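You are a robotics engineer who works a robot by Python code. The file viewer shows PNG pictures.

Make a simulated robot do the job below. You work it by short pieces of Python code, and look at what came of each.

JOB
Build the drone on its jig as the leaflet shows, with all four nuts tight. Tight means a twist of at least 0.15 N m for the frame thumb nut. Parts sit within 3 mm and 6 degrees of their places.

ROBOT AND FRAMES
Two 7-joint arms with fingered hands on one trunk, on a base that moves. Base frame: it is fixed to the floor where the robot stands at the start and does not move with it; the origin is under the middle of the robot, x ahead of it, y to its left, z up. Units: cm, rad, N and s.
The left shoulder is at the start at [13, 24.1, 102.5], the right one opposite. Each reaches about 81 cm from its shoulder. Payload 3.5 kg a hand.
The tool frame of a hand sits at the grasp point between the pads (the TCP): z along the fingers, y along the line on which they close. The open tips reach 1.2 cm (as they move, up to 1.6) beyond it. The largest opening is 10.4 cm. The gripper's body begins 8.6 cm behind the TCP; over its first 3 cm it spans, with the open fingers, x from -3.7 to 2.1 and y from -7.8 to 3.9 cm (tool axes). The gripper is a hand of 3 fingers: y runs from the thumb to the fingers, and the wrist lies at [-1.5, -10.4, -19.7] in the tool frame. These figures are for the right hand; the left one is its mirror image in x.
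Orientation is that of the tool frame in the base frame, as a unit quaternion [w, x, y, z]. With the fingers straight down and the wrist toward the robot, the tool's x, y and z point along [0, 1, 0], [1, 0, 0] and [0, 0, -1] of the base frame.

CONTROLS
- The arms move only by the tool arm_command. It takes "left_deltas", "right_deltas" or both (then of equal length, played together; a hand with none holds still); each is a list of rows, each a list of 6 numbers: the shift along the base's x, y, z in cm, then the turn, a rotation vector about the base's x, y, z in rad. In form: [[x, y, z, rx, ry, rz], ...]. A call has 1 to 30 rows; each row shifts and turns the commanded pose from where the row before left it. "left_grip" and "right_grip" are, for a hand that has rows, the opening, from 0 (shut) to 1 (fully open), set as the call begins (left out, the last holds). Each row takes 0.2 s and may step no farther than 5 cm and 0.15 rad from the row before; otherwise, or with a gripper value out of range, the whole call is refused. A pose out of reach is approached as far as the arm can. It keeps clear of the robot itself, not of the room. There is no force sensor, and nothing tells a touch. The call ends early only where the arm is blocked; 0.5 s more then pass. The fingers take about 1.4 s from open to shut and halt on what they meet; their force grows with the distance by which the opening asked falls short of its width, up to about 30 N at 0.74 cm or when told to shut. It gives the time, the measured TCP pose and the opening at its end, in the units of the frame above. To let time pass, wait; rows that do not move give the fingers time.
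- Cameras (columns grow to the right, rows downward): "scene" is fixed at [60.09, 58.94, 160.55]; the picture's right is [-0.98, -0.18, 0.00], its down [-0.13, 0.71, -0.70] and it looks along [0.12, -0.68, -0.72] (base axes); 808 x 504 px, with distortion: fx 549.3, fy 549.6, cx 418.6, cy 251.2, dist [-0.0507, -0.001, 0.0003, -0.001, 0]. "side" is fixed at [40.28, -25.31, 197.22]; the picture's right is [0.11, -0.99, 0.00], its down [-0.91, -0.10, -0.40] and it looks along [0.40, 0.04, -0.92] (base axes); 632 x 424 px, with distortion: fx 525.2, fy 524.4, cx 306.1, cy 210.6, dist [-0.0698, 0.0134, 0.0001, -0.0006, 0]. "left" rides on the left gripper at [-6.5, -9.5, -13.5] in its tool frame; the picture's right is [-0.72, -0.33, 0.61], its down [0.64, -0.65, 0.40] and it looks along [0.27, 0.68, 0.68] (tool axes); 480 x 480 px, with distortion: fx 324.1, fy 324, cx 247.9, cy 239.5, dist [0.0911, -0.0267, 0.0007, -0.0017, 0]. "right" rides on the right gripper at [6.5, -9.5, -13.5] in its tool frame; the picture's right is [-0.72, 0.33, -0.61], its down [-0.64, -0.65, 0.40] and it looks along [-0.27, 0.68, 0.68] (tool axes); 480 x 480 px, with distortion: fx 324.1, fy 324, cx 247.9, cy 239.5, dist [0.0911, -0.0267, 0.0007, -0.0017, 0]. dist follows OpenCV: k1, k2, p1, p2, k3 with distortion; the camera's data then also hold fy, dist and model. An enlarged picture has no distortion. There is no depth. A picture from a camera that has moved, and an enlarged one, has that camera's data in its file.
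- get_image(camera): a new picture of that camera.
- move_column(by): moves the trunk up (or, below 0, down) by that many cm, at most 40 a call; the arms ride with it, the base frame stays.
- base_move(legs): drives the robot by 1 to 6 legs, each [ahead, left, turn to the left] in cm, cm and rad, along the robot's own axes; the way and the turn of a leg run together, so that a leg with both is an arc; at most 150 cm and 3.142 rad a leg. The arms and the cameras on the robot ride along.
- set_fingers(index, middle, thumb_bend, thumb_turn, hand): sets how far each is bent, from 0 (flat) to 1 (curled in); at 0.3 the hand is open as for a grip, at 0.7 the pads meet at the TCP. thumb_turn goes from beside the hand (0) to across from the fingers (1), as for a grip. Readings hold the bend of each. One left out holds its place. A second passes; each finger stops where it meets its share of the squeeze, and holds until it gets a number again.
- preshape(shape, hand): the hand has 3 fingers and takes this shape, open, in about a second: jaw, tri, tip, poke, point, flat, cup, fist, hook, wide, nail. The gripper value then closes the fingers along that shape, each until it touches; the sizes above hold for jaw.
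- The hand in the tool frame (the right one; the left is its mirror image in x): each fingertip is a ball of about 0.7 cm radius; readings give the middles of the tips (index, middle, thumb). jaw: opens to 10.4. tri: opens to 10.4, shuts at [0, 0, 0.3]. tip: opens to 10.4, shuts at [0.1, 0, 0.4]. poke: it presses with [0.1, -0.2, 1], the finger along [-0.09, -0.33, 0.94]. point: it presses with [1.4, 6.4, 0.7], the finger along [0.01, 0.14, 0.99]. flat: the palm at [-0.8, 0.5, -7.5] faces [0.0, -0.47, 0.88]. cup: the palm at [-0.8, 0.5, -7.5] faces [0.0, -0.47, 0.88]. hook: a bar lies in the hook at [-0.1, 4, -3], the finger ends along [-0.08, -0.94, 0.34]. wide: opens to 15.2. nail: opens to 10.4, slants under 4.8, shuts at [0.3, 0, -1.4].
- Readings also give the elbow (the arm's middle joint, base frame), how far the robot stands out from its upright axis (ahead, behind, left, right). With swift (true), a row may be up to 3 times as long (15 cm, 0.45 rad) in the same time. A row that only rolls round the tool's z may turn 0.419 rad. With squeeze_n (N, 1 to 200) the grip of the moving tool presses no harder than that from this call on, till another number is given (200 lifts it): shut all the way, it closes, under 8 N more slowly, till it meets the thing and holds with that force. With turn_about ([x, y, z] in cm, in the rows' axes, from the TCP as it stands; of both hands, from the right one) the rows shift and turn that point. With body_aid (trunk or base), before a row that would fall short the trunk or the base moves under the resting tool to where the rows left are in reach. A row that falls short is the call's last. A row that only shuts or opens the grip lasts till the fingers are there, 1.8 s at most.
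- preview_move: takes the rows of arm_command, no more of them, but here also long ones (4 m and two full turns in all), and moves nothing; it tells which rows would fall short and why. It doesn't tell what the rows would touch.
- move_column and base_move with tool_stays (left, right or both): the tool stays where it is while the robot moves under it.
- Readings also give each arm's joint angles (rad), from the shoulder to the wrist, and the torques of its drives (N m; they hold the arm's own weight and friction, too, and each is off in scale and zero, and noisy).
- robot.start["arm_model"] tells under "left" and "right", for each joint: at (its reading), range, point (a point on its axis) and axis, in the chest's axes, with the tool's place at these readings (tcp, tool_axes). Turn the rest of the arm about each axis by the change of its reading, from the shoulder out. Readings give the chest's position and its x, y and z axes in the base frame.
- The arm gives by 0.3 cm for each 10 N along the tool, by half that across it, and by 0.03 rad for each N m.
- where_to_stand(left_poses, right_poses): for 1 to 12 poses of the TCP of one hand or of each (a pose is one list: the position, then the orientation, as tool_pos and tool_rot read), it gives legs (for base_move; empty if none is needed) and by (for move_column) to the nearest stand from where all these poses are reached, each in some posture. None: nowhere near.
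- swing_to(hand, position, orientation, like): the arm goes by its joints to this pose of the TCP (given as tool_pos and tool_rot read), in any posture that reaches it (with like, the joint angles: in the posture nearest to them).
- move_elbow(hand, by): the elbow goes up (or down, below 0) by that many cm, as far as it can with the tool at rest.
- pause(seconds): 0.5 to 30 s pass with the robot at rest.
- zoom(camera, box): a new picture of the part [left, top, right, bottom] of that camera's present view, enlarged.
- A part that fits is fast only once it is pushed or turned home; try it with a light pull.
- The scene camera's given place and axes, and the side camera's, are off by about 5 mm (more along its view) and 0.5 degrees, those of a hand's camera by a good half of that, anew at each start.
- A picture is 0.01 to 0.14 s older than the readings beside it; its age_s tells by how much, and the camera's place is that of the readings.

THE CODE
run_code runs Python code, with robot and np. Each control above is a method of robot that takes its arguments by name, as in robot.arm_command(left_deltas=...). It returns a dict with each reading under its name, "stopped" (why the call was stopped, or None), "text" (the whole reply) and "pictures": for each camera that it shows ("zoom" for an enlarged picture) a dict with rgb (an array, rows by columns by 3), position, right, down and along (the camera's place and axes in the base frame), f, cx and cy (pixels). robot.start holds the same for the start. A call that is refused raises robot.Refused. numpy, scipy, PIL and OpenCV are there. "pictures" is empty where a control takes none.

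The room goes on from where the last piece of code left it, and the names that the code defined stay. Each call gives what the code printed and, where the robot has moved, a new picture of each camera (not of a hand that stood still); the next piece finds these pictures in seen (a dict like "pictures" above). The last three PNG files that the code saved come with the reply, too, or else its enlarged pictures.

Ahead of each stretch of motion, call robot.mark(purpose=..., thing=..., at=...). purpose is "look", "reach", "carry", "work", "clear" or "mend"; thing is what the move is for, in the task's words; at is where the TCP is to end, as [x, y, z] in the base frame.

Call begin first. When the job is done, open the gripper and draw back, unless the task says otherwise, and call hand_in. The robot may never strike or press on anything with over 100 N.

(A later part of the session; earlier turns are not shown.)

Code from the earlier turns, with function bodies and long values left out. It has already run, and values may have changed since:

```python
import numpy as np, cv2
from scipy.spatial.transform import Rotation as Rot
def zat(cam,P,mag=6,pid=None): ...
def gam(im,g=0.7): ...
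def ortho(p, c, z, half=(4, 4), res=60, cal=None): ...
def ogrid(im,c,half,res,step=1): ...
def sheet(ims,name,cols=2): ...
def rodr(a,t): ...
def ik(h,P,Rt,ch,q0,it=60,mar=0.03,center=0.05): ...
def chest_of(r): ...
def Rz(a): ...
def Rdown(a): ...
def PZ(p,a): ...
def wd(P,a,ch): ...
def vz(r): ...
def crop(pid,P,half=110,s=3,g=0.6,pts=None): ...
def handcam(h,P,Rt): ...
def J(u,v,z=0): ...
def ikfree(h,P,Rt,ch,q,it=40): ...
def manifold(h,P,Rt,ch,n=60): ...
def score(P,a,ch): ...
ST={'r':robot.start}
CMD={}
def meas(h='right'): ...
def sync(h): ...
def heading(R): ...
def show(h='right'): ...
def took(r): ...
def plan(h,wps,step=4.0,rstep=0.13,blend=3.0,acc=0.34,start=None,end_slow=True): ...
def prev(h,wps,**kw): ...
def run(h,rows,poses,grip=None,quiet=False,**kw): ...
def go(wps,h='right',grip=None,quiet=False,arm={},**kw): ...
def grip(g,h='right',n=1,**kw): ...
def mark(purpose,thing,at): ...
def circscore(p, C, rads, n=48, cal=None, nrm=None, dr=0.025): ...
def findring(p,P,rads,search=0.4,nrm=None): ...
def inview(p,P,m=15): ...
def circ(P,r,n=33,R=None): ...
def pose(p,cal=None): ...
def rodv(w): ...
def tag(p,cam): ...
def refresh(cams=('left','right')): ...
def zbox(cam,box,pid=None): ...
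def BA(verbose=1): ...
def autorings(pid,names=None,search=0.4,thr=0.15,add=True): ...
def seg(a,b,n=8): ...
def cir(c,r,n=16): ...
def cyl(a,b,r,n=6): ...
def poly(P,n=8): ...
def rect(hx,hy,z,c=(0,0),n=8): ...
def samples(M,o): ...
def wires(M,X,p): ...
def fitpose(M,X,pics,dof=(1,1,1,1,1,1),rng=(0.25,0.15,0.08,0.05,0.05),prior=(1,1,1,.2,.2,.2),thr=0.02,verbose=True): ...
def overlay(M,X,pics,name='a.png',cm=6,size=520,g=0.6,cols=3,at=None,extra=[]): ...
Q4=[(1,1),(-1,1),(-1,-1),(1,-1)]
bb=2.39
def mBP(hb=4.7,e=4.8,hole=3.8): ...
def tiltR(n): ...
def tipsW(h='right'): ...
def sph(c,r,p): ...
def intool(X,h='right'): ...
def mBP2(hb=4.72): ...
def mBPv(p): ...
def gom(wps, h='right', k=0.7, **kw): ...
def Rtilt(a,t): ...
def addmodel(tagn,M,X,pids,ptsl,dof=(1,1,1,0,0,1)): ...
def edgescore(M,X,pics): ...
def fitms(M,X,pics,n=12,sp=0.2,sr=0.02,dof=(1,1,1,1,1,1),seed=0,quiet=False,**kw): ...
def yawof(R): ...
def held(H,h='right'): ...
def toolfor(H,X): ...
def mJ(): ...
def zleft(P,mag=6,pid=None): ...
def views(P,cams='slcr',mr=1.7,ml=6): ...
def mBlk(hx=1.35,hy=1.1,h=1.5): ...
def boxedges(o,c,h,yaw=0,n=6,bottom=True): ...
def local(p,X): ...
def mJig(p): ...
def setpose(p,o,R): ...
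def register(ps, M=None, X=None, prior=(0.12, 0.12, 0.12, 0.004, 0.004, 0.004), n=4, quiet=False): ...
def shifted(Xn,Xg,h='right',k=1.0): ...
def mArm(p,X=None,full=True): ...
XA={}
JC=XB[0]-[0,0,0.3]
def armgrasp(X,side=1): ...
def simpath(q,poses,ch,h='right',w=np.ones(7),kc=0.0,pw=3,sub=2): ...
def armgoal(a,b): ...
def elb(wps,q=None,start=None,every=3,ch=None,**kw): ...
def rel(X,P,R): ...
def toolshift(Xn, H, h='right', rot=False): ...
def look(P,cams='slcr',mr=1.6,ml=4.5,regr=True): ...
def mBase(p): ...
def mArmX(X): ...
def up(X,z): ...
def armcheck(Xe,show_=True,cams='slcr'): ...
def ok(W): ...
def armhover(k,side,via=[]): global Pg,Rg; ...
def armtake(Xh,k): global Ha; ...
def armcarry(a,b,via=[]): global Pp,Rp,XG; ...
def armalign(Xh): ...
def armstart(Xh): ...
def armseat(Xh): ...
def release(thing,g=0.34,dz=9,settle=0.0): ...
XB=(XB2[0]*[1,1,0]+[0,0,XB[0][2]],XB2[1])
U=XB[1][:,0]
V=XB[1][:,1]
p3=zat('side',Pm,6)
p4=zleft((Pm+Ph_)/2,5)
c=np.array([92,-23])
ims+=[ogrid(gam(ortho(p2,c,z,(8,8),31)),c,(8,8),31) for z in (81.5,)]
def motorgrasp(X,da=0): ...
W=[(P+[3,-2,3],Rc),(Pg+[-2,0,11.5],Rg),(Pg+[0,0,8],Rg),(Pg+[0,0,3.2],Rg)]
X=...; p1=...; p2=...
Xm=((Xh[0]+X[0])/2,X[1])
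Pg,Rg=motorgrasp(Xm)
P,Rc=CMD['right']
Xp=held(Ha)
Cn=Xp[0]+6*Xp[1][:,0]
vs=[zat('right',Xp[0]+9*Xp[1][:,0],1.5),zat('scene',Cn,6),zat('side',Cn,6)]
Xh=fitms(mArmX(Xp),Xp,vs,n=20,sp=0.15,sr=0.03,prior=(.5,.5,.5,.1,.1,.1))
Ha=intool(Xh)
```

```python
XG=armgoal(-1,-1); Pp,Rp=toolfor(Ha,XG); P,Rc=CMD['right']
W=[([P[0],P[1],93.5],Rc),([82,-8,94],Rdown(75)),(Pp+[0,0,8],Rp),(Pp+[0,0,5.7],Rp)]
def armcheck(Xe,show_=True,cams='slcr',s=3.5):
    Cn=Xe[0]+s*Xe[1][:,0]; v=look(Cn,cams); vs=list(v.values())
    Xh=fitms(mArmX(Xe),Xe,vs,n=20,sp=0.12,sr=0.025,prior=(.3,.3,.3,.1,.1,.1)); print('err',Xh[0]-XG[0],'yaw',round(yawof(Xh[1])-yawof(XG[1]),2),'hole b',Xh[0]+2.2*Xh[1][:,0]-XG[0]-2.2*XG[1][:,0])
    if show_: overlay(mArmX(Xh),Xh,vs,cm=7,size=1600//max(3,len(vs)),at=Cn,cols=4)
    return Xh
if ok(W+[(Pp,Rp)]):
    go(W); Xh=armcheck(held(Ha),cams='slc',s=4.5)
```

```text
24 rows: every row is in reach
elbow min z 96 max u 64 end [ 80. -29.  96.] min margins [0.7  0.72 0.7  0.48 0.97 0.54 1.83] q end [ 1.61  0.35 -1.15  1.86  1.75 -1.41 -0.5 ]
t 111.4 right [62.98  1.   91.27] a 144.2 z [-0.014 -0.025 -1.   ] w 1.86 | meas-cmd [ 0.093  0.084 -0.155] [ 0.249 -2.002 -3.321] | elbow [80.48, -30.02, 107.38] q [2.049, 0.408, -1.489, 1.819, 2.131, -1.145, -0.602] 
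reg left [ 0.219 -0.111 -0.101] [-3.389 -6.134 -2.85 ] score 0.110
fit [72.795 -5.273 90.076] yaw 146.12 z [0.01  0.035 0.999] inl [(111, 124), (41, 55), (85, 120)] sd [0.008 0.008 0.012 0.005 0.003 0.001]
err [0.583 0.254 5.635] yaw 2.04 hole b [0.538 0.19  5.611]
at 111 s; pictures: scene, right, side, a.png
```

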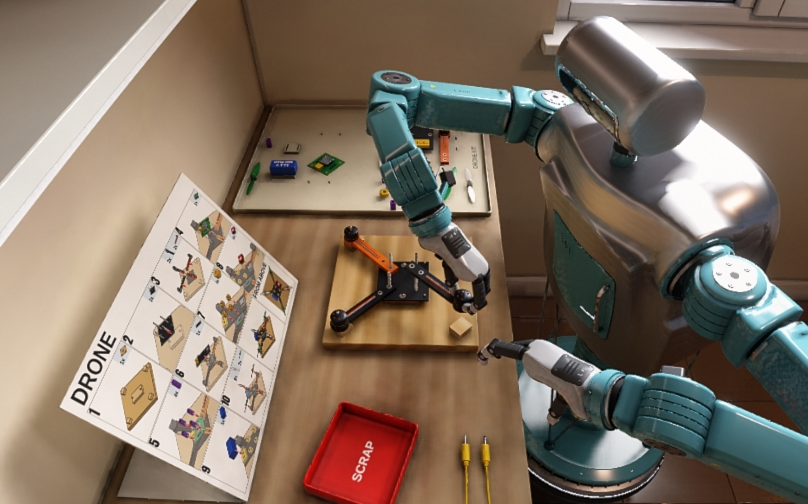

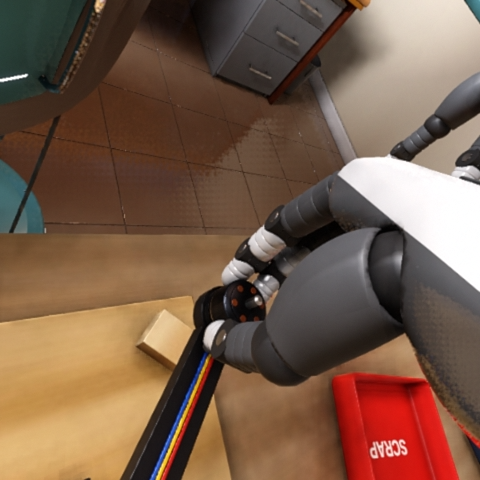

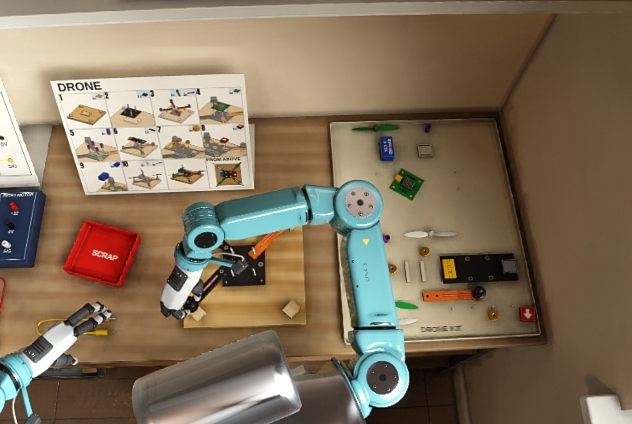

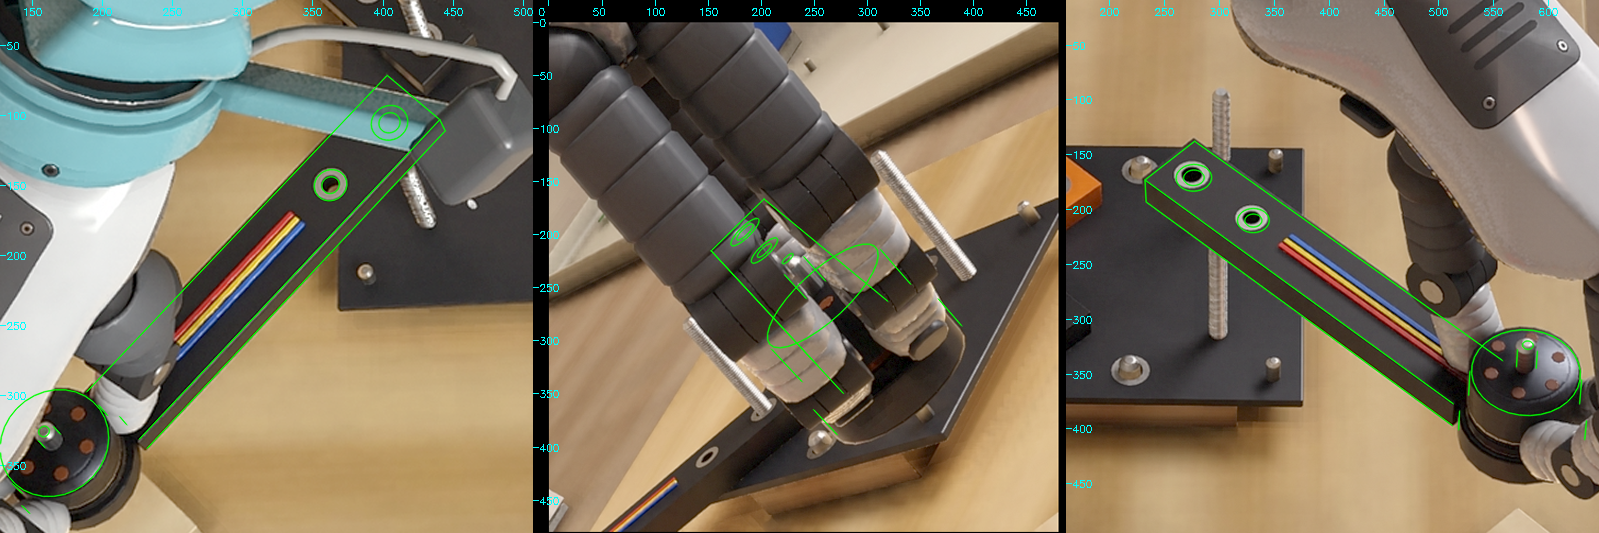

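```python
Xh=armcheck(Xh,False,cams='sc',s=4.5)
go([shifted(Xh,up(XG,5.0))],step=1); Xh=armcheck(up(XG,5.0),cams='sc',s=4.5)
```

```text
fit [72.842 -5.286 90.173] yaw 146.26 z [0.012 0.057 0.998] inl [(111, 120), (142, 153)] sd [0.007 0.009 0.013 0.006 0.004 0.001]
err [0.63  0.241 5.732] yaw 2.17 hole b [0.583 0.172 5.685]
t 112.3 right [62.45  0.94 90.94] a 142.5 z [-0.001  0.029 -1.   ] w 1.86 | meas-cmd [-0.027 -0.025  0.015] [-2.728 -2.522  4.131] | elbow [80.91, -30.85, 107.48] q [2.047, 0.443, -1.496, 1.897, 2.068, -1.066, -0.552] 
fit [72.031 -5.809 89.566] yaw 143.12 z [-0.002  0.006  1.   ] inl [(109, 120), (144, 155)] sd [0.007 0.009 0.012 0.006 0.005 0.002]
err [-0.181 -0.282  5.125] yaw -0.97 hole b [-0.159 -0.252  5.114]
at 112 s; pictures: scene, right, side, a.png
```

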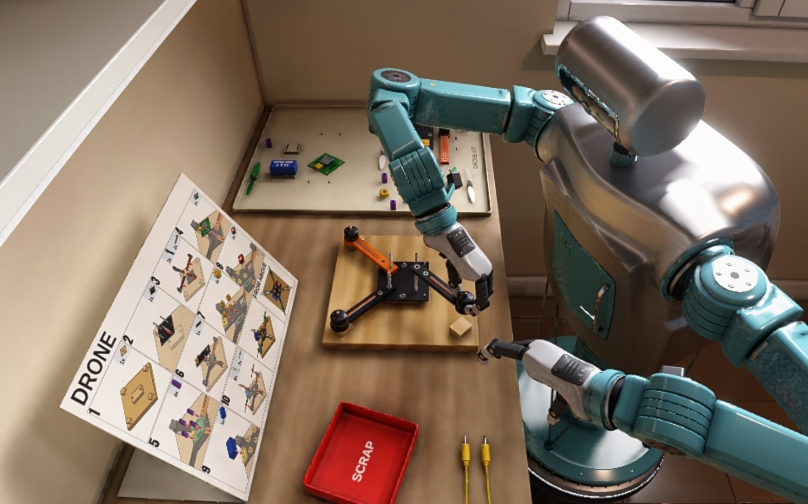

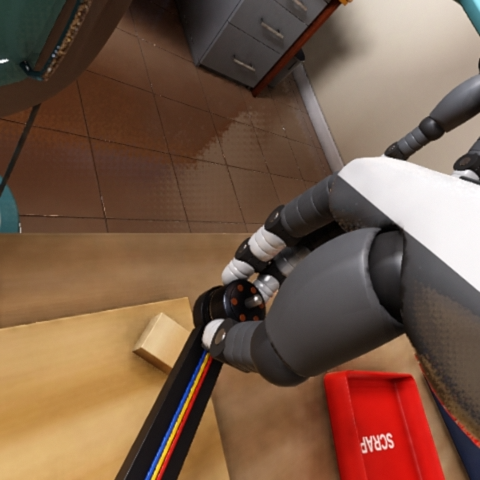

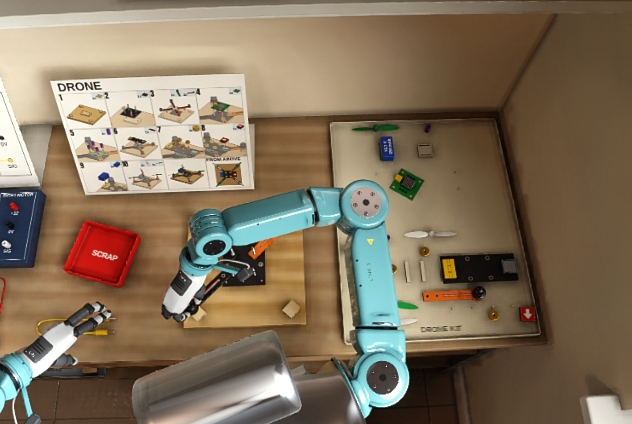

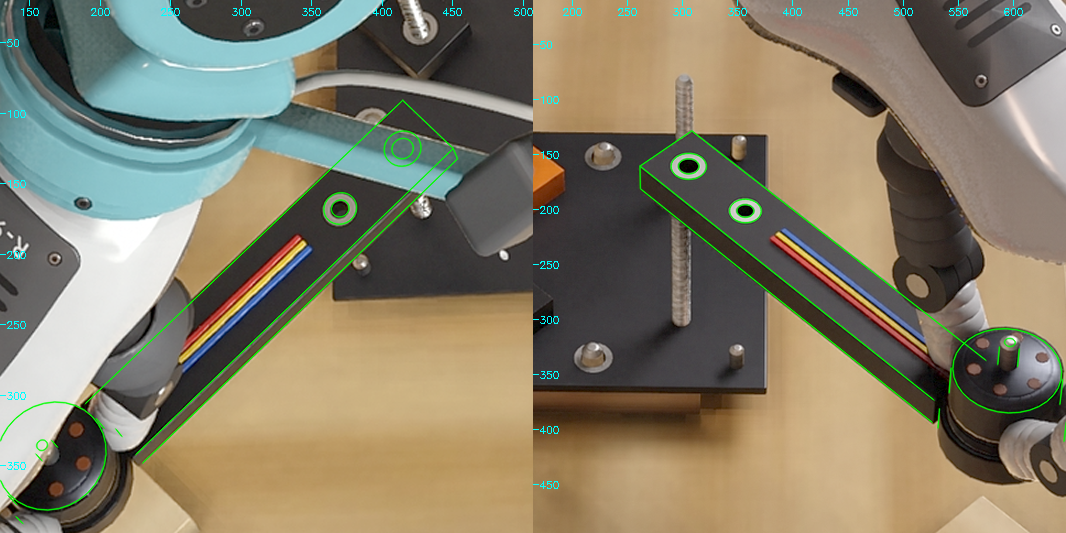

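```python
def nudge(Xh,Xg,k=1.0):
    P,Rc=CMD['right']; d=Xg[0]-Xh[0]; return P+d*[k,k,1],Rc
go([nudge(Xh,up(XG,4.95))],step=1); Xh=armcheck(up((XG[0],Xh[1]),4.95),False,cams='sc',s=4.5)
if np.linalg.norm((Xh[0]-XG[0])[:2])<0.2:
    go([nudge(Xh,up(XG,4.85),0.8),nudge(Xh,up(XG,4.0),0.8)],step=0.5,blend=0.1); Xh=armcheck(up((XG[0],Xh[1]),4.1),cams='sc',s=4.5)
```

```text
t 112.8 right [62.66  1.28 90.52] a 142.5 z [-0.003  0.028 -1.   ] w 1.87 | meas-cmd [ 0.002  0.033 -0.23 ] [-3.608 -0.727  4.161] | elbow [81.0, -30.68, 107.16] q [2.04, 0.435, -1.497, 1.883, 2.066, -1.066, -0.559] 
fit [72.157 -5.592 89.36 ] yaw 142.97 z [-0.002  0.007  1.   ] inl [(116, 126), (148, 157)] sd [0.007 0.009 0.012 0.006 0.005 0.001]
err [-0.055 -0.065  4.919] yaw -1.12 hole b [-0.029 -0.03   4.906]
t 114.1 right [62.79  1.45 89.68] a 142.5 z [-0.001  0.029 -1.   ] w 1.86 | meas-cmd [ 0.088  0.151 -0.151] [-2.728 -2.522  4.131] | elbow [81.26, -30.86, 107.03] q [2.021, 0.438, -1.508, 1.887, 2.046, -1.054, -0.565] 
fit [72.247 -5.506 88.424] yaw 142.61 z [-0.004  0.005  1.   ] inl [(109, 123), (150, 156)] sd [0.007 0.008 0.012 0.006 0.005 0.001]
err [0.035 0.021 3.983] yaw -1.48 hole b [0.069 0.067 3.968]
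at 114 s; pictures: scene, right, side, a.png
```

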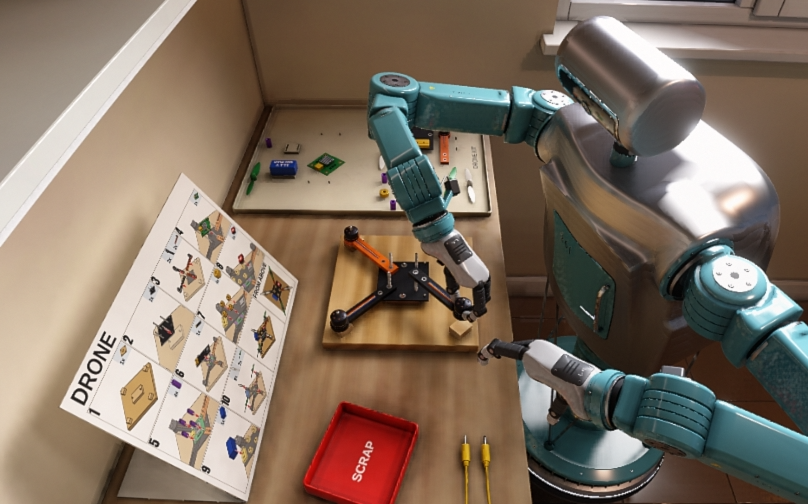

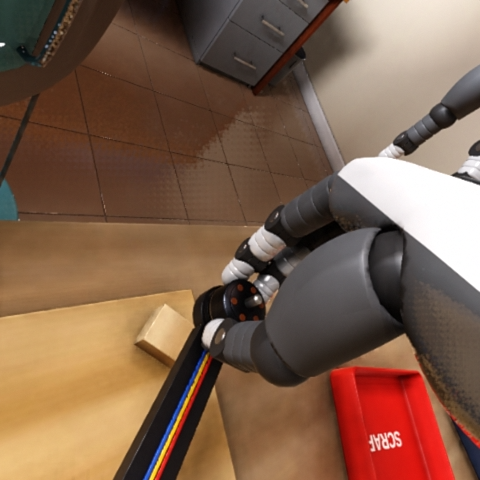

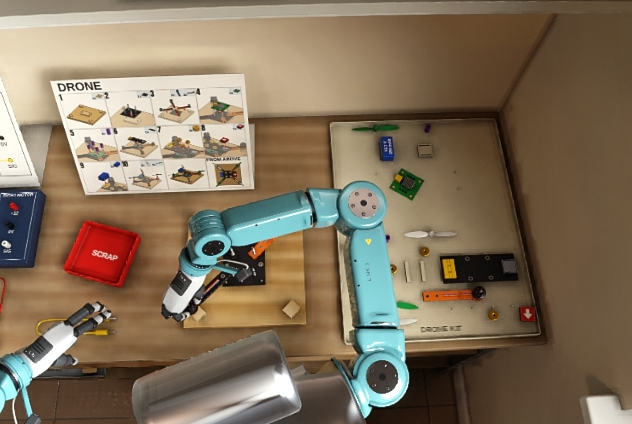

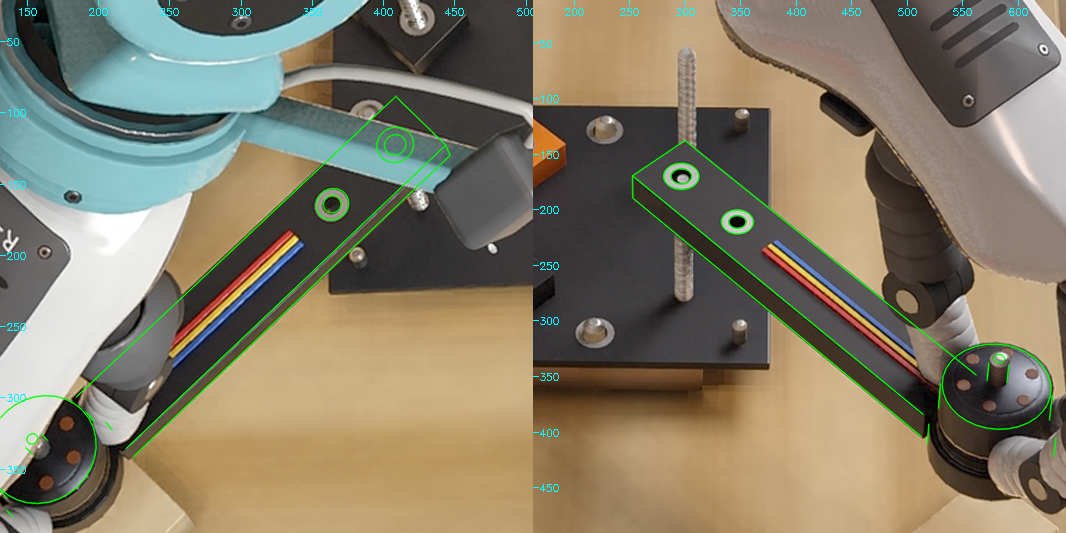

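```python
P,Rc=CMD['right']; D=Rz(1.3); P1=Xh[0]+D@(P-Xh[0])
go([(P1+[0,0,-2.5],D@Rc),(P1+[0,0,-3.9],D@Rc)],step=1.0); Xh=armcheck(up(XG,0.0),cams='sc',s=4.5)
if abs(Xh[0][2]-XG[0][2])<0.3:
    release('black arm',g=0.46,dz=6); Xh=armcheck(up(XG,0.0),cams='slc')
```

```text
t 115.7 right [62.68  1.15 85.74] a 143.7 z [-0.002  0.035 -0.999] w 1.98 | meas-cmd [ 0.13   0.069 -0.191] [ 3.612 -1.958  2.016] | elbow [81.26, -31.09, 104.34] q [1.95, 0.447, -1.559, 1.913, 1.981, -1.002, -0.606] 
fit [72.254 -5.615 84.487] yaw 143.32 z [-0.02  -0.034  0.999] inl [(101, 118), (132, 150)] sd [0.007 0.009 0.014 0.007 0.005 0.002]
err [ 0.041 -0.088  0.046] yaw -0.77 hole b [ 0.059 -0.064  0.054]
t 117.1 right [62.68  1.16 85.74] a 143.8 z [-0.003  0.032 -0.999] w 4.6 | meas-cmd [ 0.13   0.079 -0.191] [ 0.914 -1.102  3.819] | elbow [81.26, -31.09, 104.34] q [1.948, 0.447, -1.559, 1.911, 1.981, -1.002, -0.606] 
  tips [[0.58, 3.1, 0.37], [-1.09, 3.11, 0.31], [0.01, -3.11, 0.32]] [0.52, 0.52, 0.53, 1.0]
t 118.2 right [62.63  0.97 91.88] a 143.8 z [-0.003  0.032 -0.999] w 4.61 | meas-cmd [ 0.08  -0.111 -0.051] [ 0.914 -1.102  3.819] | elbow [80.95, -30.74, 107.87] q [2.054, 0.436, -1.477, 1.873, 2.098, -1.093, -0.583] 
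reg left [ 0.074  0.028 -0.021] [ 0.203 -6.1    3.801] score 0.099
fit [72.263 -5.589 84.418] yaw 143.17 z [-0.004 -0.     1.   ] inl [(133, 148), (96, 119), (145, 159)] sd [0.006 0.007 0.008 0.004 0.003 0.001]
err [ 0.051 -0.062 -0.023] yaw -0.91 hole b [ 0.072 -0.034 -0.03 ]
at 118 s; pictures: scene, right, side, a.png
```

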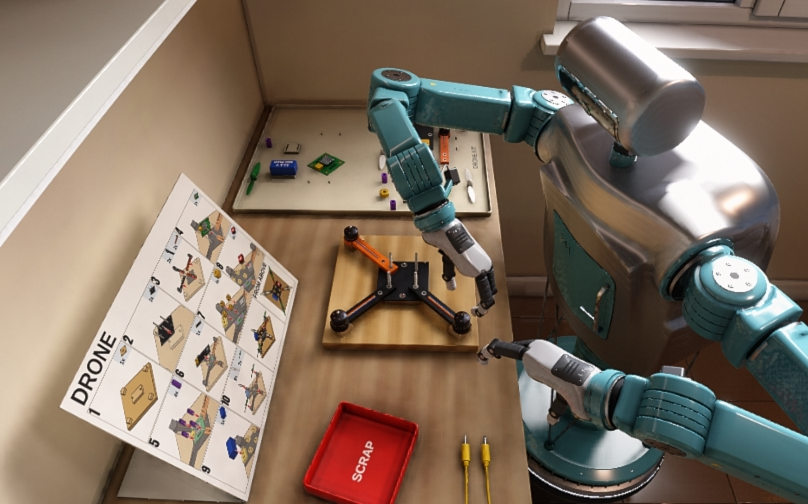

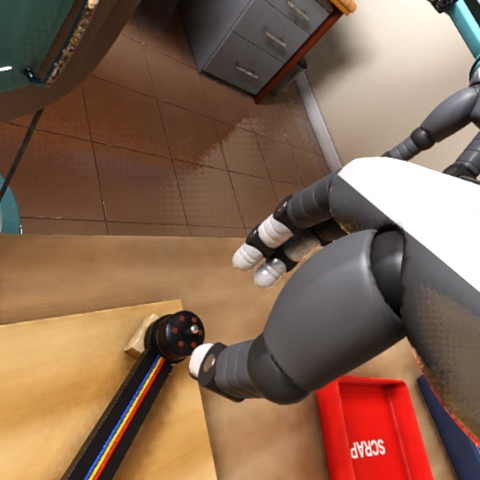

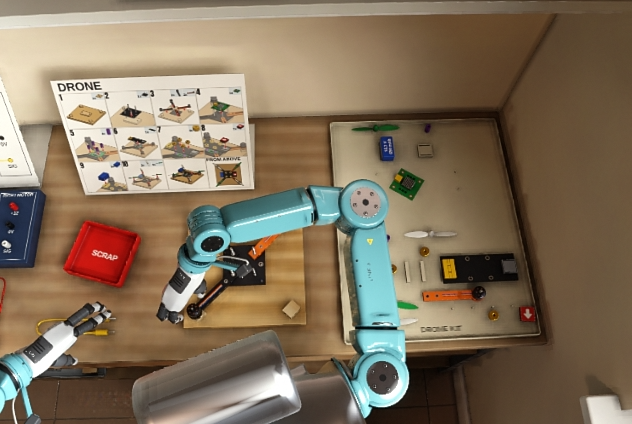

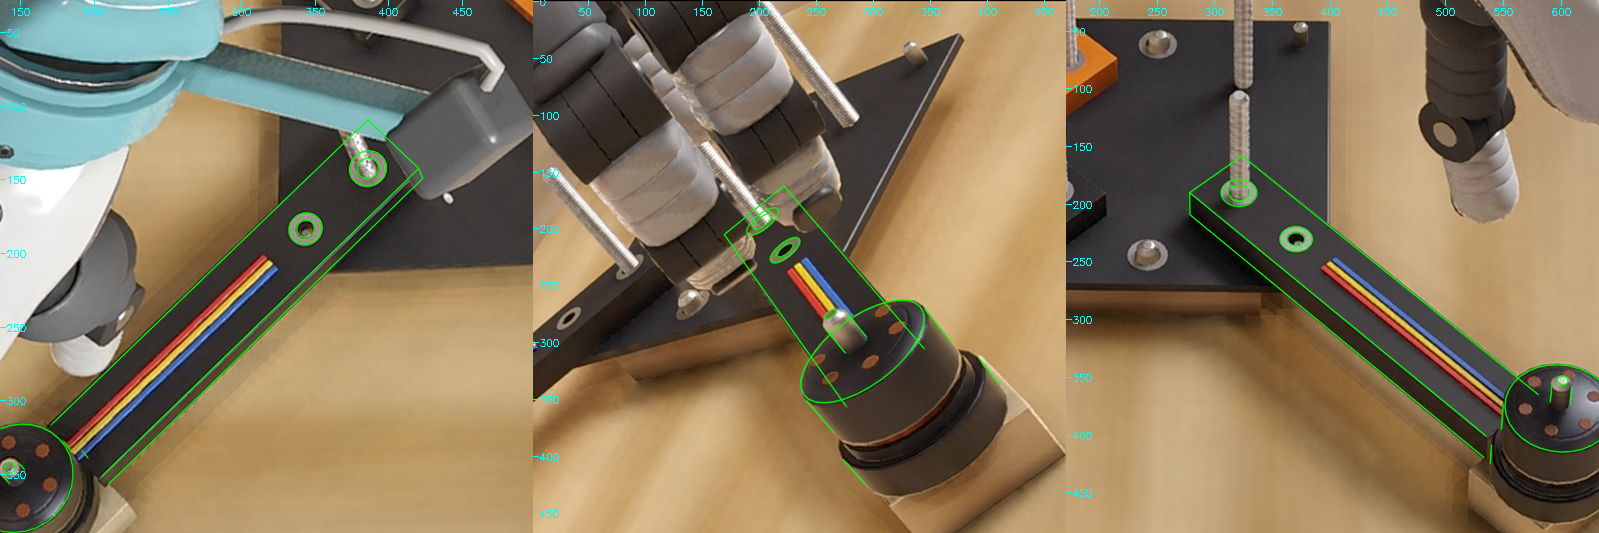

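```python
def UV(u,v,z): return u*U+v*V+[0,0,z]
def chest_sh(u,v,z,hd=30.9,pitch=18):
    R=Rz(hd)@Rot.from_euler('y',pitch,degrees=True).as_matrix(); return UV(u,v,z)-R@[2,-24.05,0],R
def yawrange(P,ch,a0=50):
    Ms=[m for m in manifold('right',P,Rdown(a0),ch,40) if m[0]>0.1 and m[2][4]>0 and m[2][1]<1.6 and m[3][2]>98]
    if not Ms: return None
    q0=max(Ms,key=lambda m:m[0])[2]; out=[]
    for sg in(1,-1):
        q=q0.copy(); a=a0; zmin=999
        while abs(a-a0)<200:
            q2,ep,er,pts=ik('right',P,Rdown(a+sg*6),ch,q,it=25,mar=0.05,center=0.03)
            if ep>0.1 or er>0.01 or np.abs(q2-q).max()>0.5 or np.linalg.norm(pts[5]-pts[1])>57.3: break
            q=q2;a+=sg*6; zmin=min(zmin,pts[3][2])
        out.append((a,round(zmin)))
    return out
Pn=J(0,0,5.1)
for u,v,z,pt in [(44,45,102.5,18),(44,35,102.5,18),(42,30,102.5,18),(44,34,115,0),(44,34,125,0),(44,34,135,0),(40,36,125,0),(44,28,120,0)]:
    print(u,v,z,[yawrange(Pn+d,chest_sh(u,v,z,pitch=pt)) for d in (2.4*(U-V),2.4*(V-U))])
print([ (dz,robot.where_to_stand(right_poses=[PZ([100,-36,dz],0)])['text']) for dz in (82,100,120,140)])
```

```text
44 45 102.5 [None, [(200, 98), (-64, 100)]]
44 35 102.5 [[(182, 99), (-76, 100)], [(164, 100), (-76, 102)]]
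42 30 102.5 [[(158, 98), (-100, 98)], [(140, 102), (-64, 106)]]
44 34 115 [[(248, 99), (8, 97)], [(164, 102), (-4, 101)]]
44 34 125 [[(242, 99), (-52, 97)], [(146, 107), (-34, 104)]]
44 34 135 [[(164, 109), (-100, 106)], [(122, 119), (-52, 113)]]
40 36 125 [[(254, 99), (-52, 96)], [(176, 101), (-58, 98)]]
44 28 120 [[(164, 103), (-16, 100)], [(122, 110), (-58, 108)]]
[(82, 'legs: []\nby: 0.0'), (100, 'legs: []\nby: 0.0'), (120, 'legs: [[0.0, -7.5, 0.0]]\nby: 10.0'), (140, 'legs: [[0.0, 0.0, 0.262]]\nby: 40.0')]
at 118 s; pictures: scene, side
```

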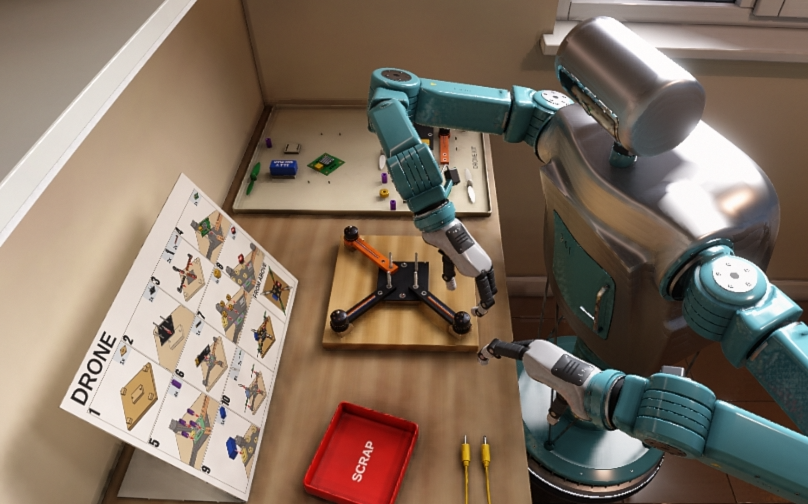

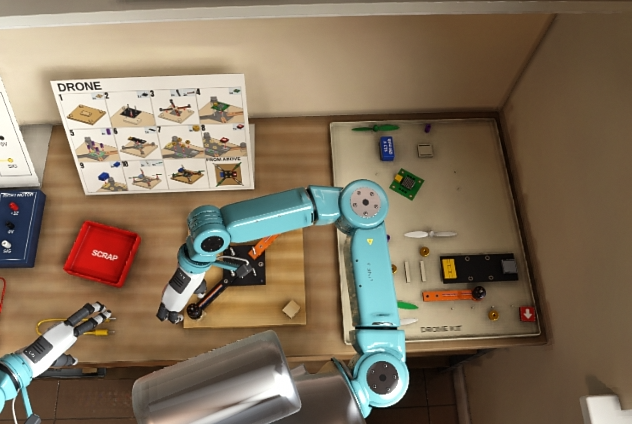

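```python
def shoulder(): 
    ch=chest_of(ST['r']); return (ch[1]@[2,-24.05,0]+ch[0])@np.c_[U,V]
def stepto(u,v,stays='left'):
    s=shoulder(); d=(u-s[0])*U+(v-s[1])*V; hd=ST['r']['robot x, y, heading'][2]; l=Rz(-np.degrees(hd))@d
    r=took(robot.base_move(legs=[[float(l[0]),float(l[1]),0]],tool_stays=stays)); sync('right'); print('stand',r['robot x, y, heading'],shoulder(),r['left_tool_pos'],r['stopped']); show()
Pg,Rg=motorgrasp(XA['O2'],110); P,Rc=CMD['right']
W=[(P+[4,-3,3],Rc),(Pg+16.4*V-8*U+[0,0,12],Rdown(45))]
if ok(W):
    mark('reach','orange arm',Pg); go(W); stepto(41.5,29)
    W=[(Pg+[0,0,8],Rg),(Pg+[0,0,3.2],Rg)]
    if ok(W+[(Pg,Rg)]):
        go(W); refresh(); X=XA['O2']; Cn=X[0]+9*X[1][:,0]+[0,0,1]; p1=zat('right',Cn,1.5); p2=zat('scene',Cn,6)
        Xh=fitms(mArmX(X),X,[p1],dof=(1,1,0,0,0,1),sp=0.1,prior=(.15,.15,.1,.02,.02,.02)); print(Xh[0]-X[0],intool((Xh[0]+11.6*Xh[1][:,0],Xh[1]))[0])
        overlay(mArmX(Xh),Xh,[p1,p2],cm=7,size=500,at=Cn)
```

```text
17 rows: every row is in reach
elbow min z 104 max u 74 end [ 57. -66. 107.] min margins [0.93 0.53 1.14 0.29 0.74 0.7  2.39] q end [ 1.58  2.04 -1.02  1.81  2.03 -1.21 -0.43]
t 122.1 right [ 89.38 -50.41  94.66] a 45.0 z [ 0.001  0.002 -1.   ] w 4.63 | meas-cmd [-0.077  0.005  0.024] [ 1.847 -0.765 -0.493] | elbow [59.54, -65.69, 100.84] q [2.145, 1.943, -1.309, 1.808, 1.826, -1.471, -0.333] 
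stand [11.89, -22.42, 0.538] [41.372 29.033] [53.6, 18.31, 95.25] None
t 126.0 right [ 73.01 -50.39  94.75] a 44.7 z [ 0.003  0.001 -1.   ] w 4.63 | meas-cmd [0. 0. 0.] [0. 0. 0.] | elbow [43.22, -65.65, 100.85] q [2.143, 1.943, -1.309, 1.808, 1.826, -1.471, -0.333] 
7 rows: every row is in reach
elbow min z 101 max u 72 end [ 38. -66. 102.] min margins [0.87 0.46 0.99 0.73 1.01 0.56 2.49] q end [ 1.92  2.11 -1.57  1.64  1.85 -1.02 -0.51]
t 127.8 right [ 74.56 -60.76  85.85] a 28.7 z [-0.006  0.001 -1.   ] w 4.63 | meas-cmd [0.033 0.145 0.014] [ 1.339  6.182 -0.519] | elbow [38.9, -66.19, 99.45] q [2.129, 2.093, -1.555, 1.644, 1.731, -1.218, -0.438] 
fit [ 73.053 -49.605  81.216] yaw -81.50 z [0. 0. 1.] inl [(146, 159)] sd [0.01  0.009 0.002]
[ 0.051 -0.041  0.   ] [-0.397  0.052  4.632]
at 128 s; pictures: scene, right, left, side, a.png
```

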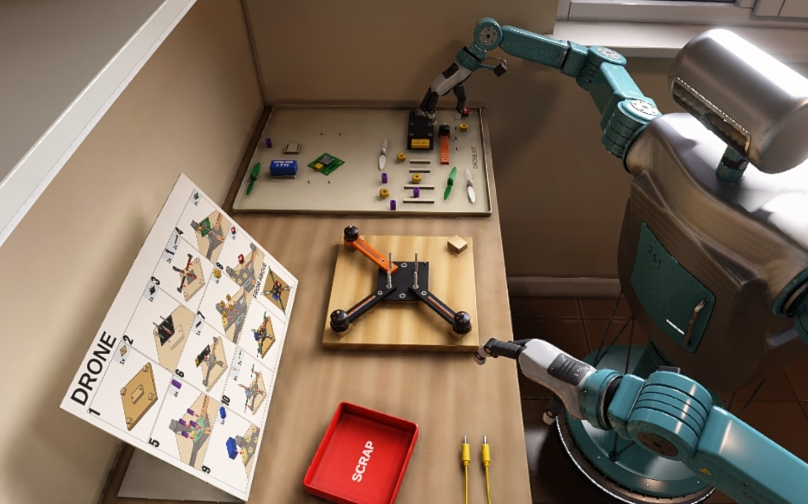

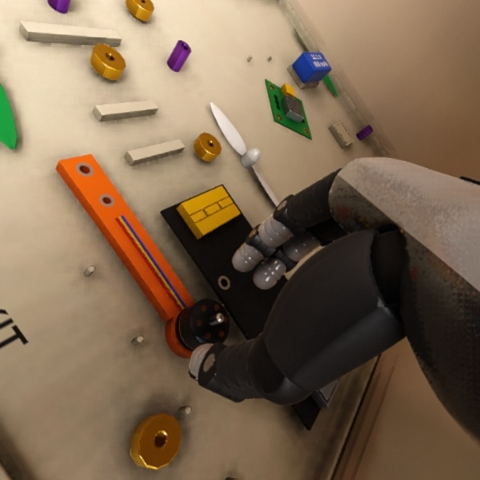

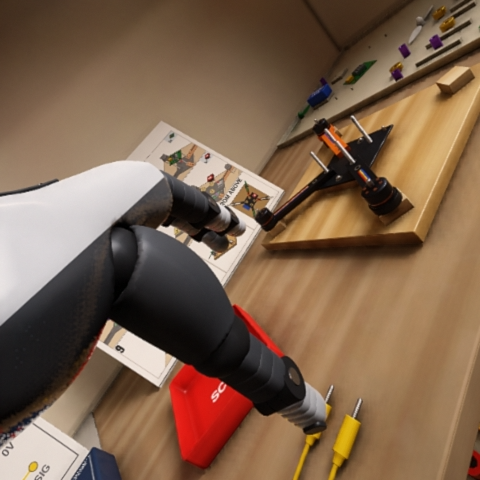

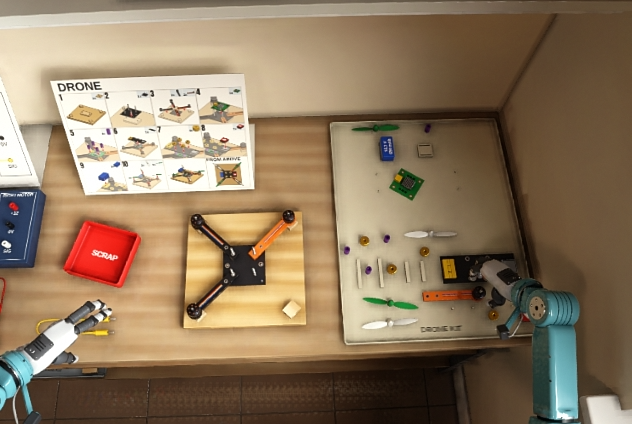

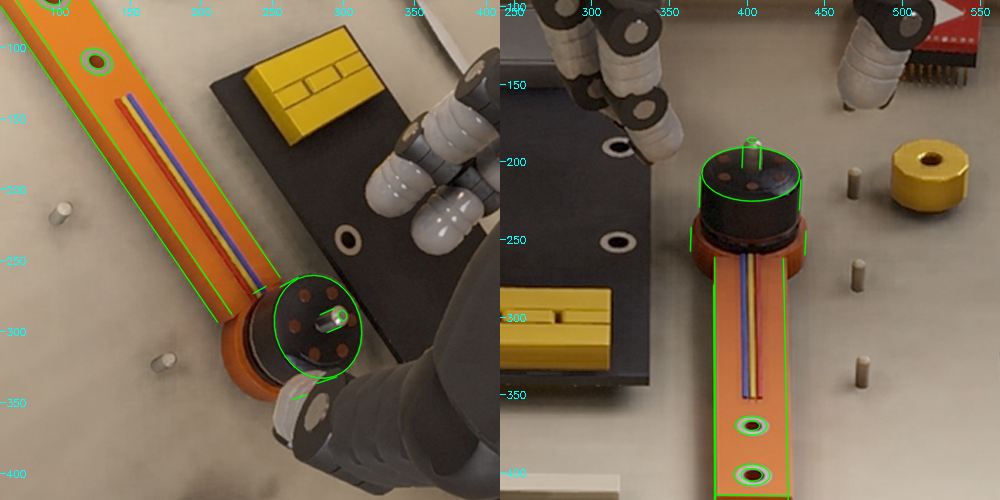

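```python
Pg,Rg=motorgrasp(Xh,110); gom([(Pg+[0,0,0.15],Rg)],k=0.5,step=1.5)
r=grip(0.1,squeeze_n=18); Ha=intool(Xh)
P,Rc=CMD['right']; mark('carry','orange arm',J(10.6,-10.6,2.6)); go([(P+[0,0,3.5],Rc)],step=1.5)
refresh(); Xp=held(Ha); Cn=Xp[0]+6*Xp[1][:,0]; vs=[zat('right',Cn,1.2),zat('scene',Cn,6),zat('side',Cn,6)]
Xh=fitms(mArmX(Xp),Xp,vs,n=30,sp=0.2,sr=0.03,prior=(.5,.5,.5,.1,.1,.1)); Ha=intool(Xh)
overlay(mArmX(Xh),Xh,vs,cm=8,size=500,at=Cn)
```

```text
t 129.1 right [ 74.58 -60.92  82.69] a 28.7 z [-0.006  0.001 -1.   ] w 4.63 | meas-cmd [ 0.057  0.103 -0.09 ] [2.013 9.272 2.598] | elbow [38.44, -66.23, 98.59] q [2.155, 2.114, -1.655, 1.646, 1.724, -1.145, -0.469] 
t 130.5 right [ 74.55 -60.92  82.71] a 28.7 z [-0.006  0.001 -1.   ] w 1.79 | meas-cmd [ 0.027  0.103 -0.07 ] [2.013 9.272 2.598] | elbow [38.44, -66.23, 98.59] q [2.155, 2.114, -1.655, 1.646, 1.724, -1.147, -0.469] 
  tips [[0.71, 1.45, 0.39], [-1.29, 1.56, 0.42], [0.03, -1.79, 0.3]] [0.63, 0.64, 0.61, 1.0]
t 131.9 right [ 74.54 -60.71  86.23] a 28.7 z [-0.006  0.001 -1.   ] w 1.79 | meas-cmd [ 0.017  0.313 -0.05 ] [2.013 9.272 2.598] | elbow [39.06, -66.28, 99.49] q [2.128, 2.093, -1.534, 1.642, 1.733, -1.236, -0.435] 
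fit [ 72.851 -49.658  84.252] yaw -80.97 z [-0.011  0.043  0.999] inl [(148, 150), (155, 165), (153, 160)] sd [0.007 0.006 0.01  0.002 0.006 0.001]
at 132 s; pictures: scene, right, side, a.png
```

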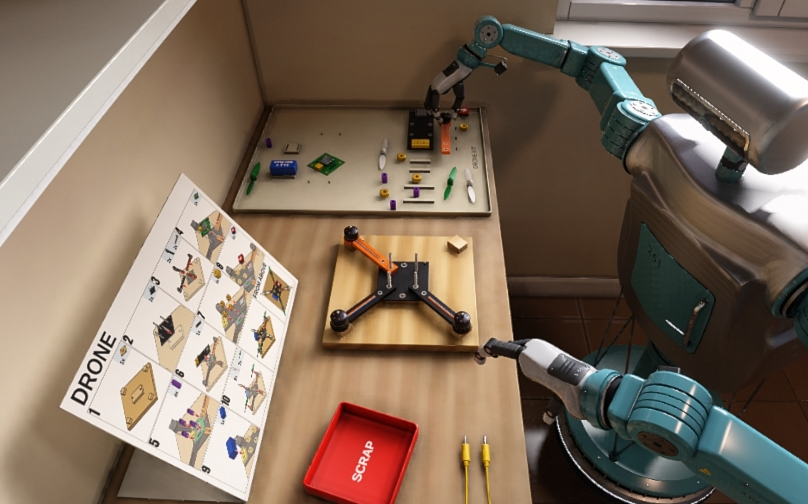

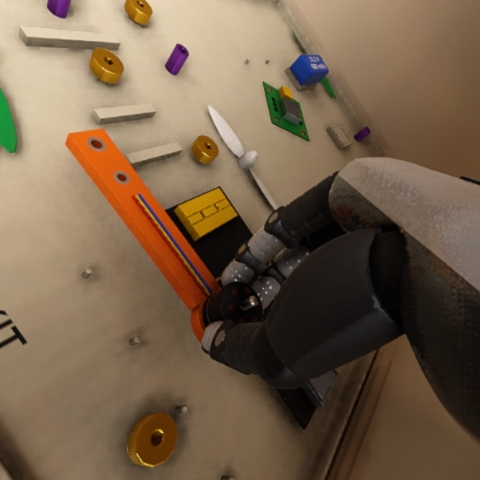

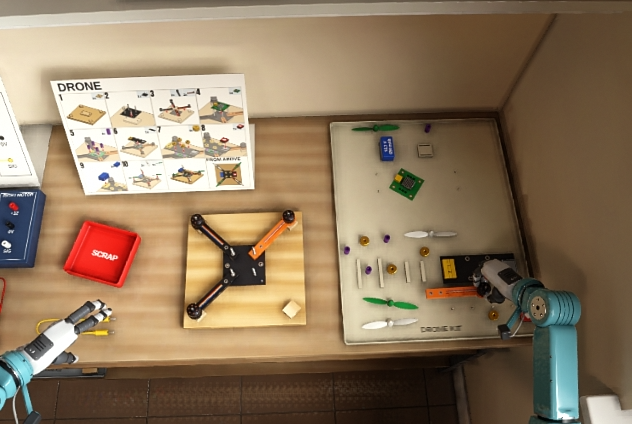

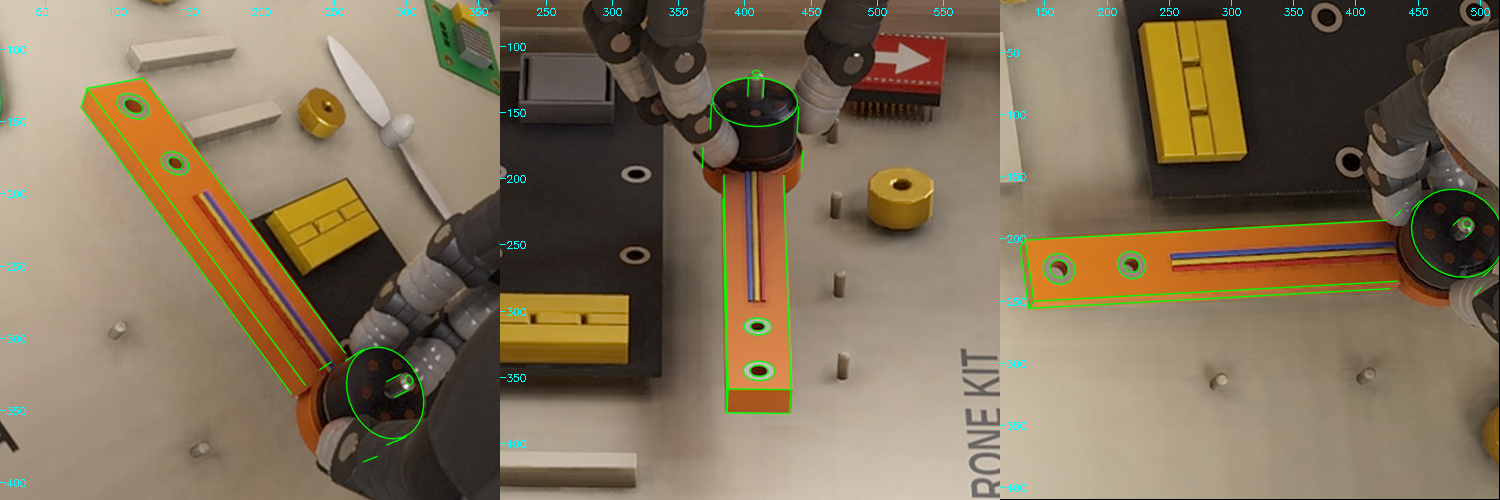

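```python
def relock():
    global LPOSE
    refresh(('left',)); p=zat('left',JC+[0,0,2],4.5); p['shot']=None; p2=zat('left',JC+[0,0,1],2); p2['shot']=None
    register([p],mBase,XB,prior=(.2,.2,.2,.003,.003,.003),n=12); LPOSE=pose(p)
def zleft(P,mag=6,pid=None):
    p=zat('left',P,mag,pid); setpose(p,*LPOSE); return p
def mBase(p):
    M=rect(4.8,4.8,0,n=14)+[cir((s*3.8,0,0),0.52) for s in(1,-1)]
    for a,b in Q4: M+=[cyl((a*bb,b*bb,BZ0),(a*bb,b*bb,4.5),0.25,10),cir((a*bb,b*bb,4.72),0.15,8)]
    return M+EXTRA(p)
BZ0=1.0; EXTRA=lambda p:[]
vs=views(JC+[0,0,1],'sc'); XB2=fitms(mBase,XB,vs,dof=(1,1,1,0,0,1),sp=0.02,sr=0.003,n=4); XB=(XB2[0]*[1,1,0]+[0,0,XB[0][2]],XB2[1]); jy=yawof(XB[1]); U=XB[1][:,0]; V=XB[1][:,1]
relock()
XG=armgoal(1,-1); Pp,Rp=toolfor(Ha,XG); P,Rc=CMD['right']
W=[([P[0]+1,P[1]+2,93],Rc),(UV(48,72,95),Rdown(10)),(Pp+[0,0,8.5],Rp),(Pp+[0,0,5.7],Rp)]
if ok(W+[(Pp,Rp)]):
    go(W); Xh=armcheck(held(Ha),s=4.5)
```

```text
fit [74.981 -7.549 83.535] yaw -80.88 z [0. 0. 1.] inl [(161, 183), (158, 177)] sd [0.005 0.006 0.012 0.001]
reg left [ 0.204 -0.03  -0.171] [-3.445 -0.969  2.544] score 0.166
17 rows: every row is in reach
elbow min z 96 max u 72 end [ 64. -44.  96.] min margins [ 0.88  0.48  1.09  0.13  1.1  -0.35  1.02] q end [ 1.53  0.85 -1.04  2.38  0.93 -2.24  1.98]
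t 135.6 right [ 66.5  -19.23  91.47] a -16.1 z [ 0.02   0.05  -0.999] w 1.7 | meas-cmd [ 0.146  0.144 -0.15 ] [ 6.162 -0.8    2.569] | elbow [63.15, -45.67, 110.44] q [2.299, 0.916, -1.681, 2.33, 1.335, -1.899, 2.14] 
reg left [-0.051  0.039 -0.005] [-0.034 -2.983 -1.511] score 0.115
reg right [ 0.167  0.085 -0.054] [2.55  2.811 0.718] score 0.096
fit [ 73.561 -10.176  89.579] yaw -128.66 z [0.029 0.038 0.999] inl [(92, 125), (58, 90), (141, 158), (132, 144)] sd [0.007 0.006 0.008 0.004 0.005 0.002]
err [0.561 0.112 5.138] yaw -2.78 hole b [0.478 0.179 5.244]
at 136 s; pictures: scene, right, side, a.png
```

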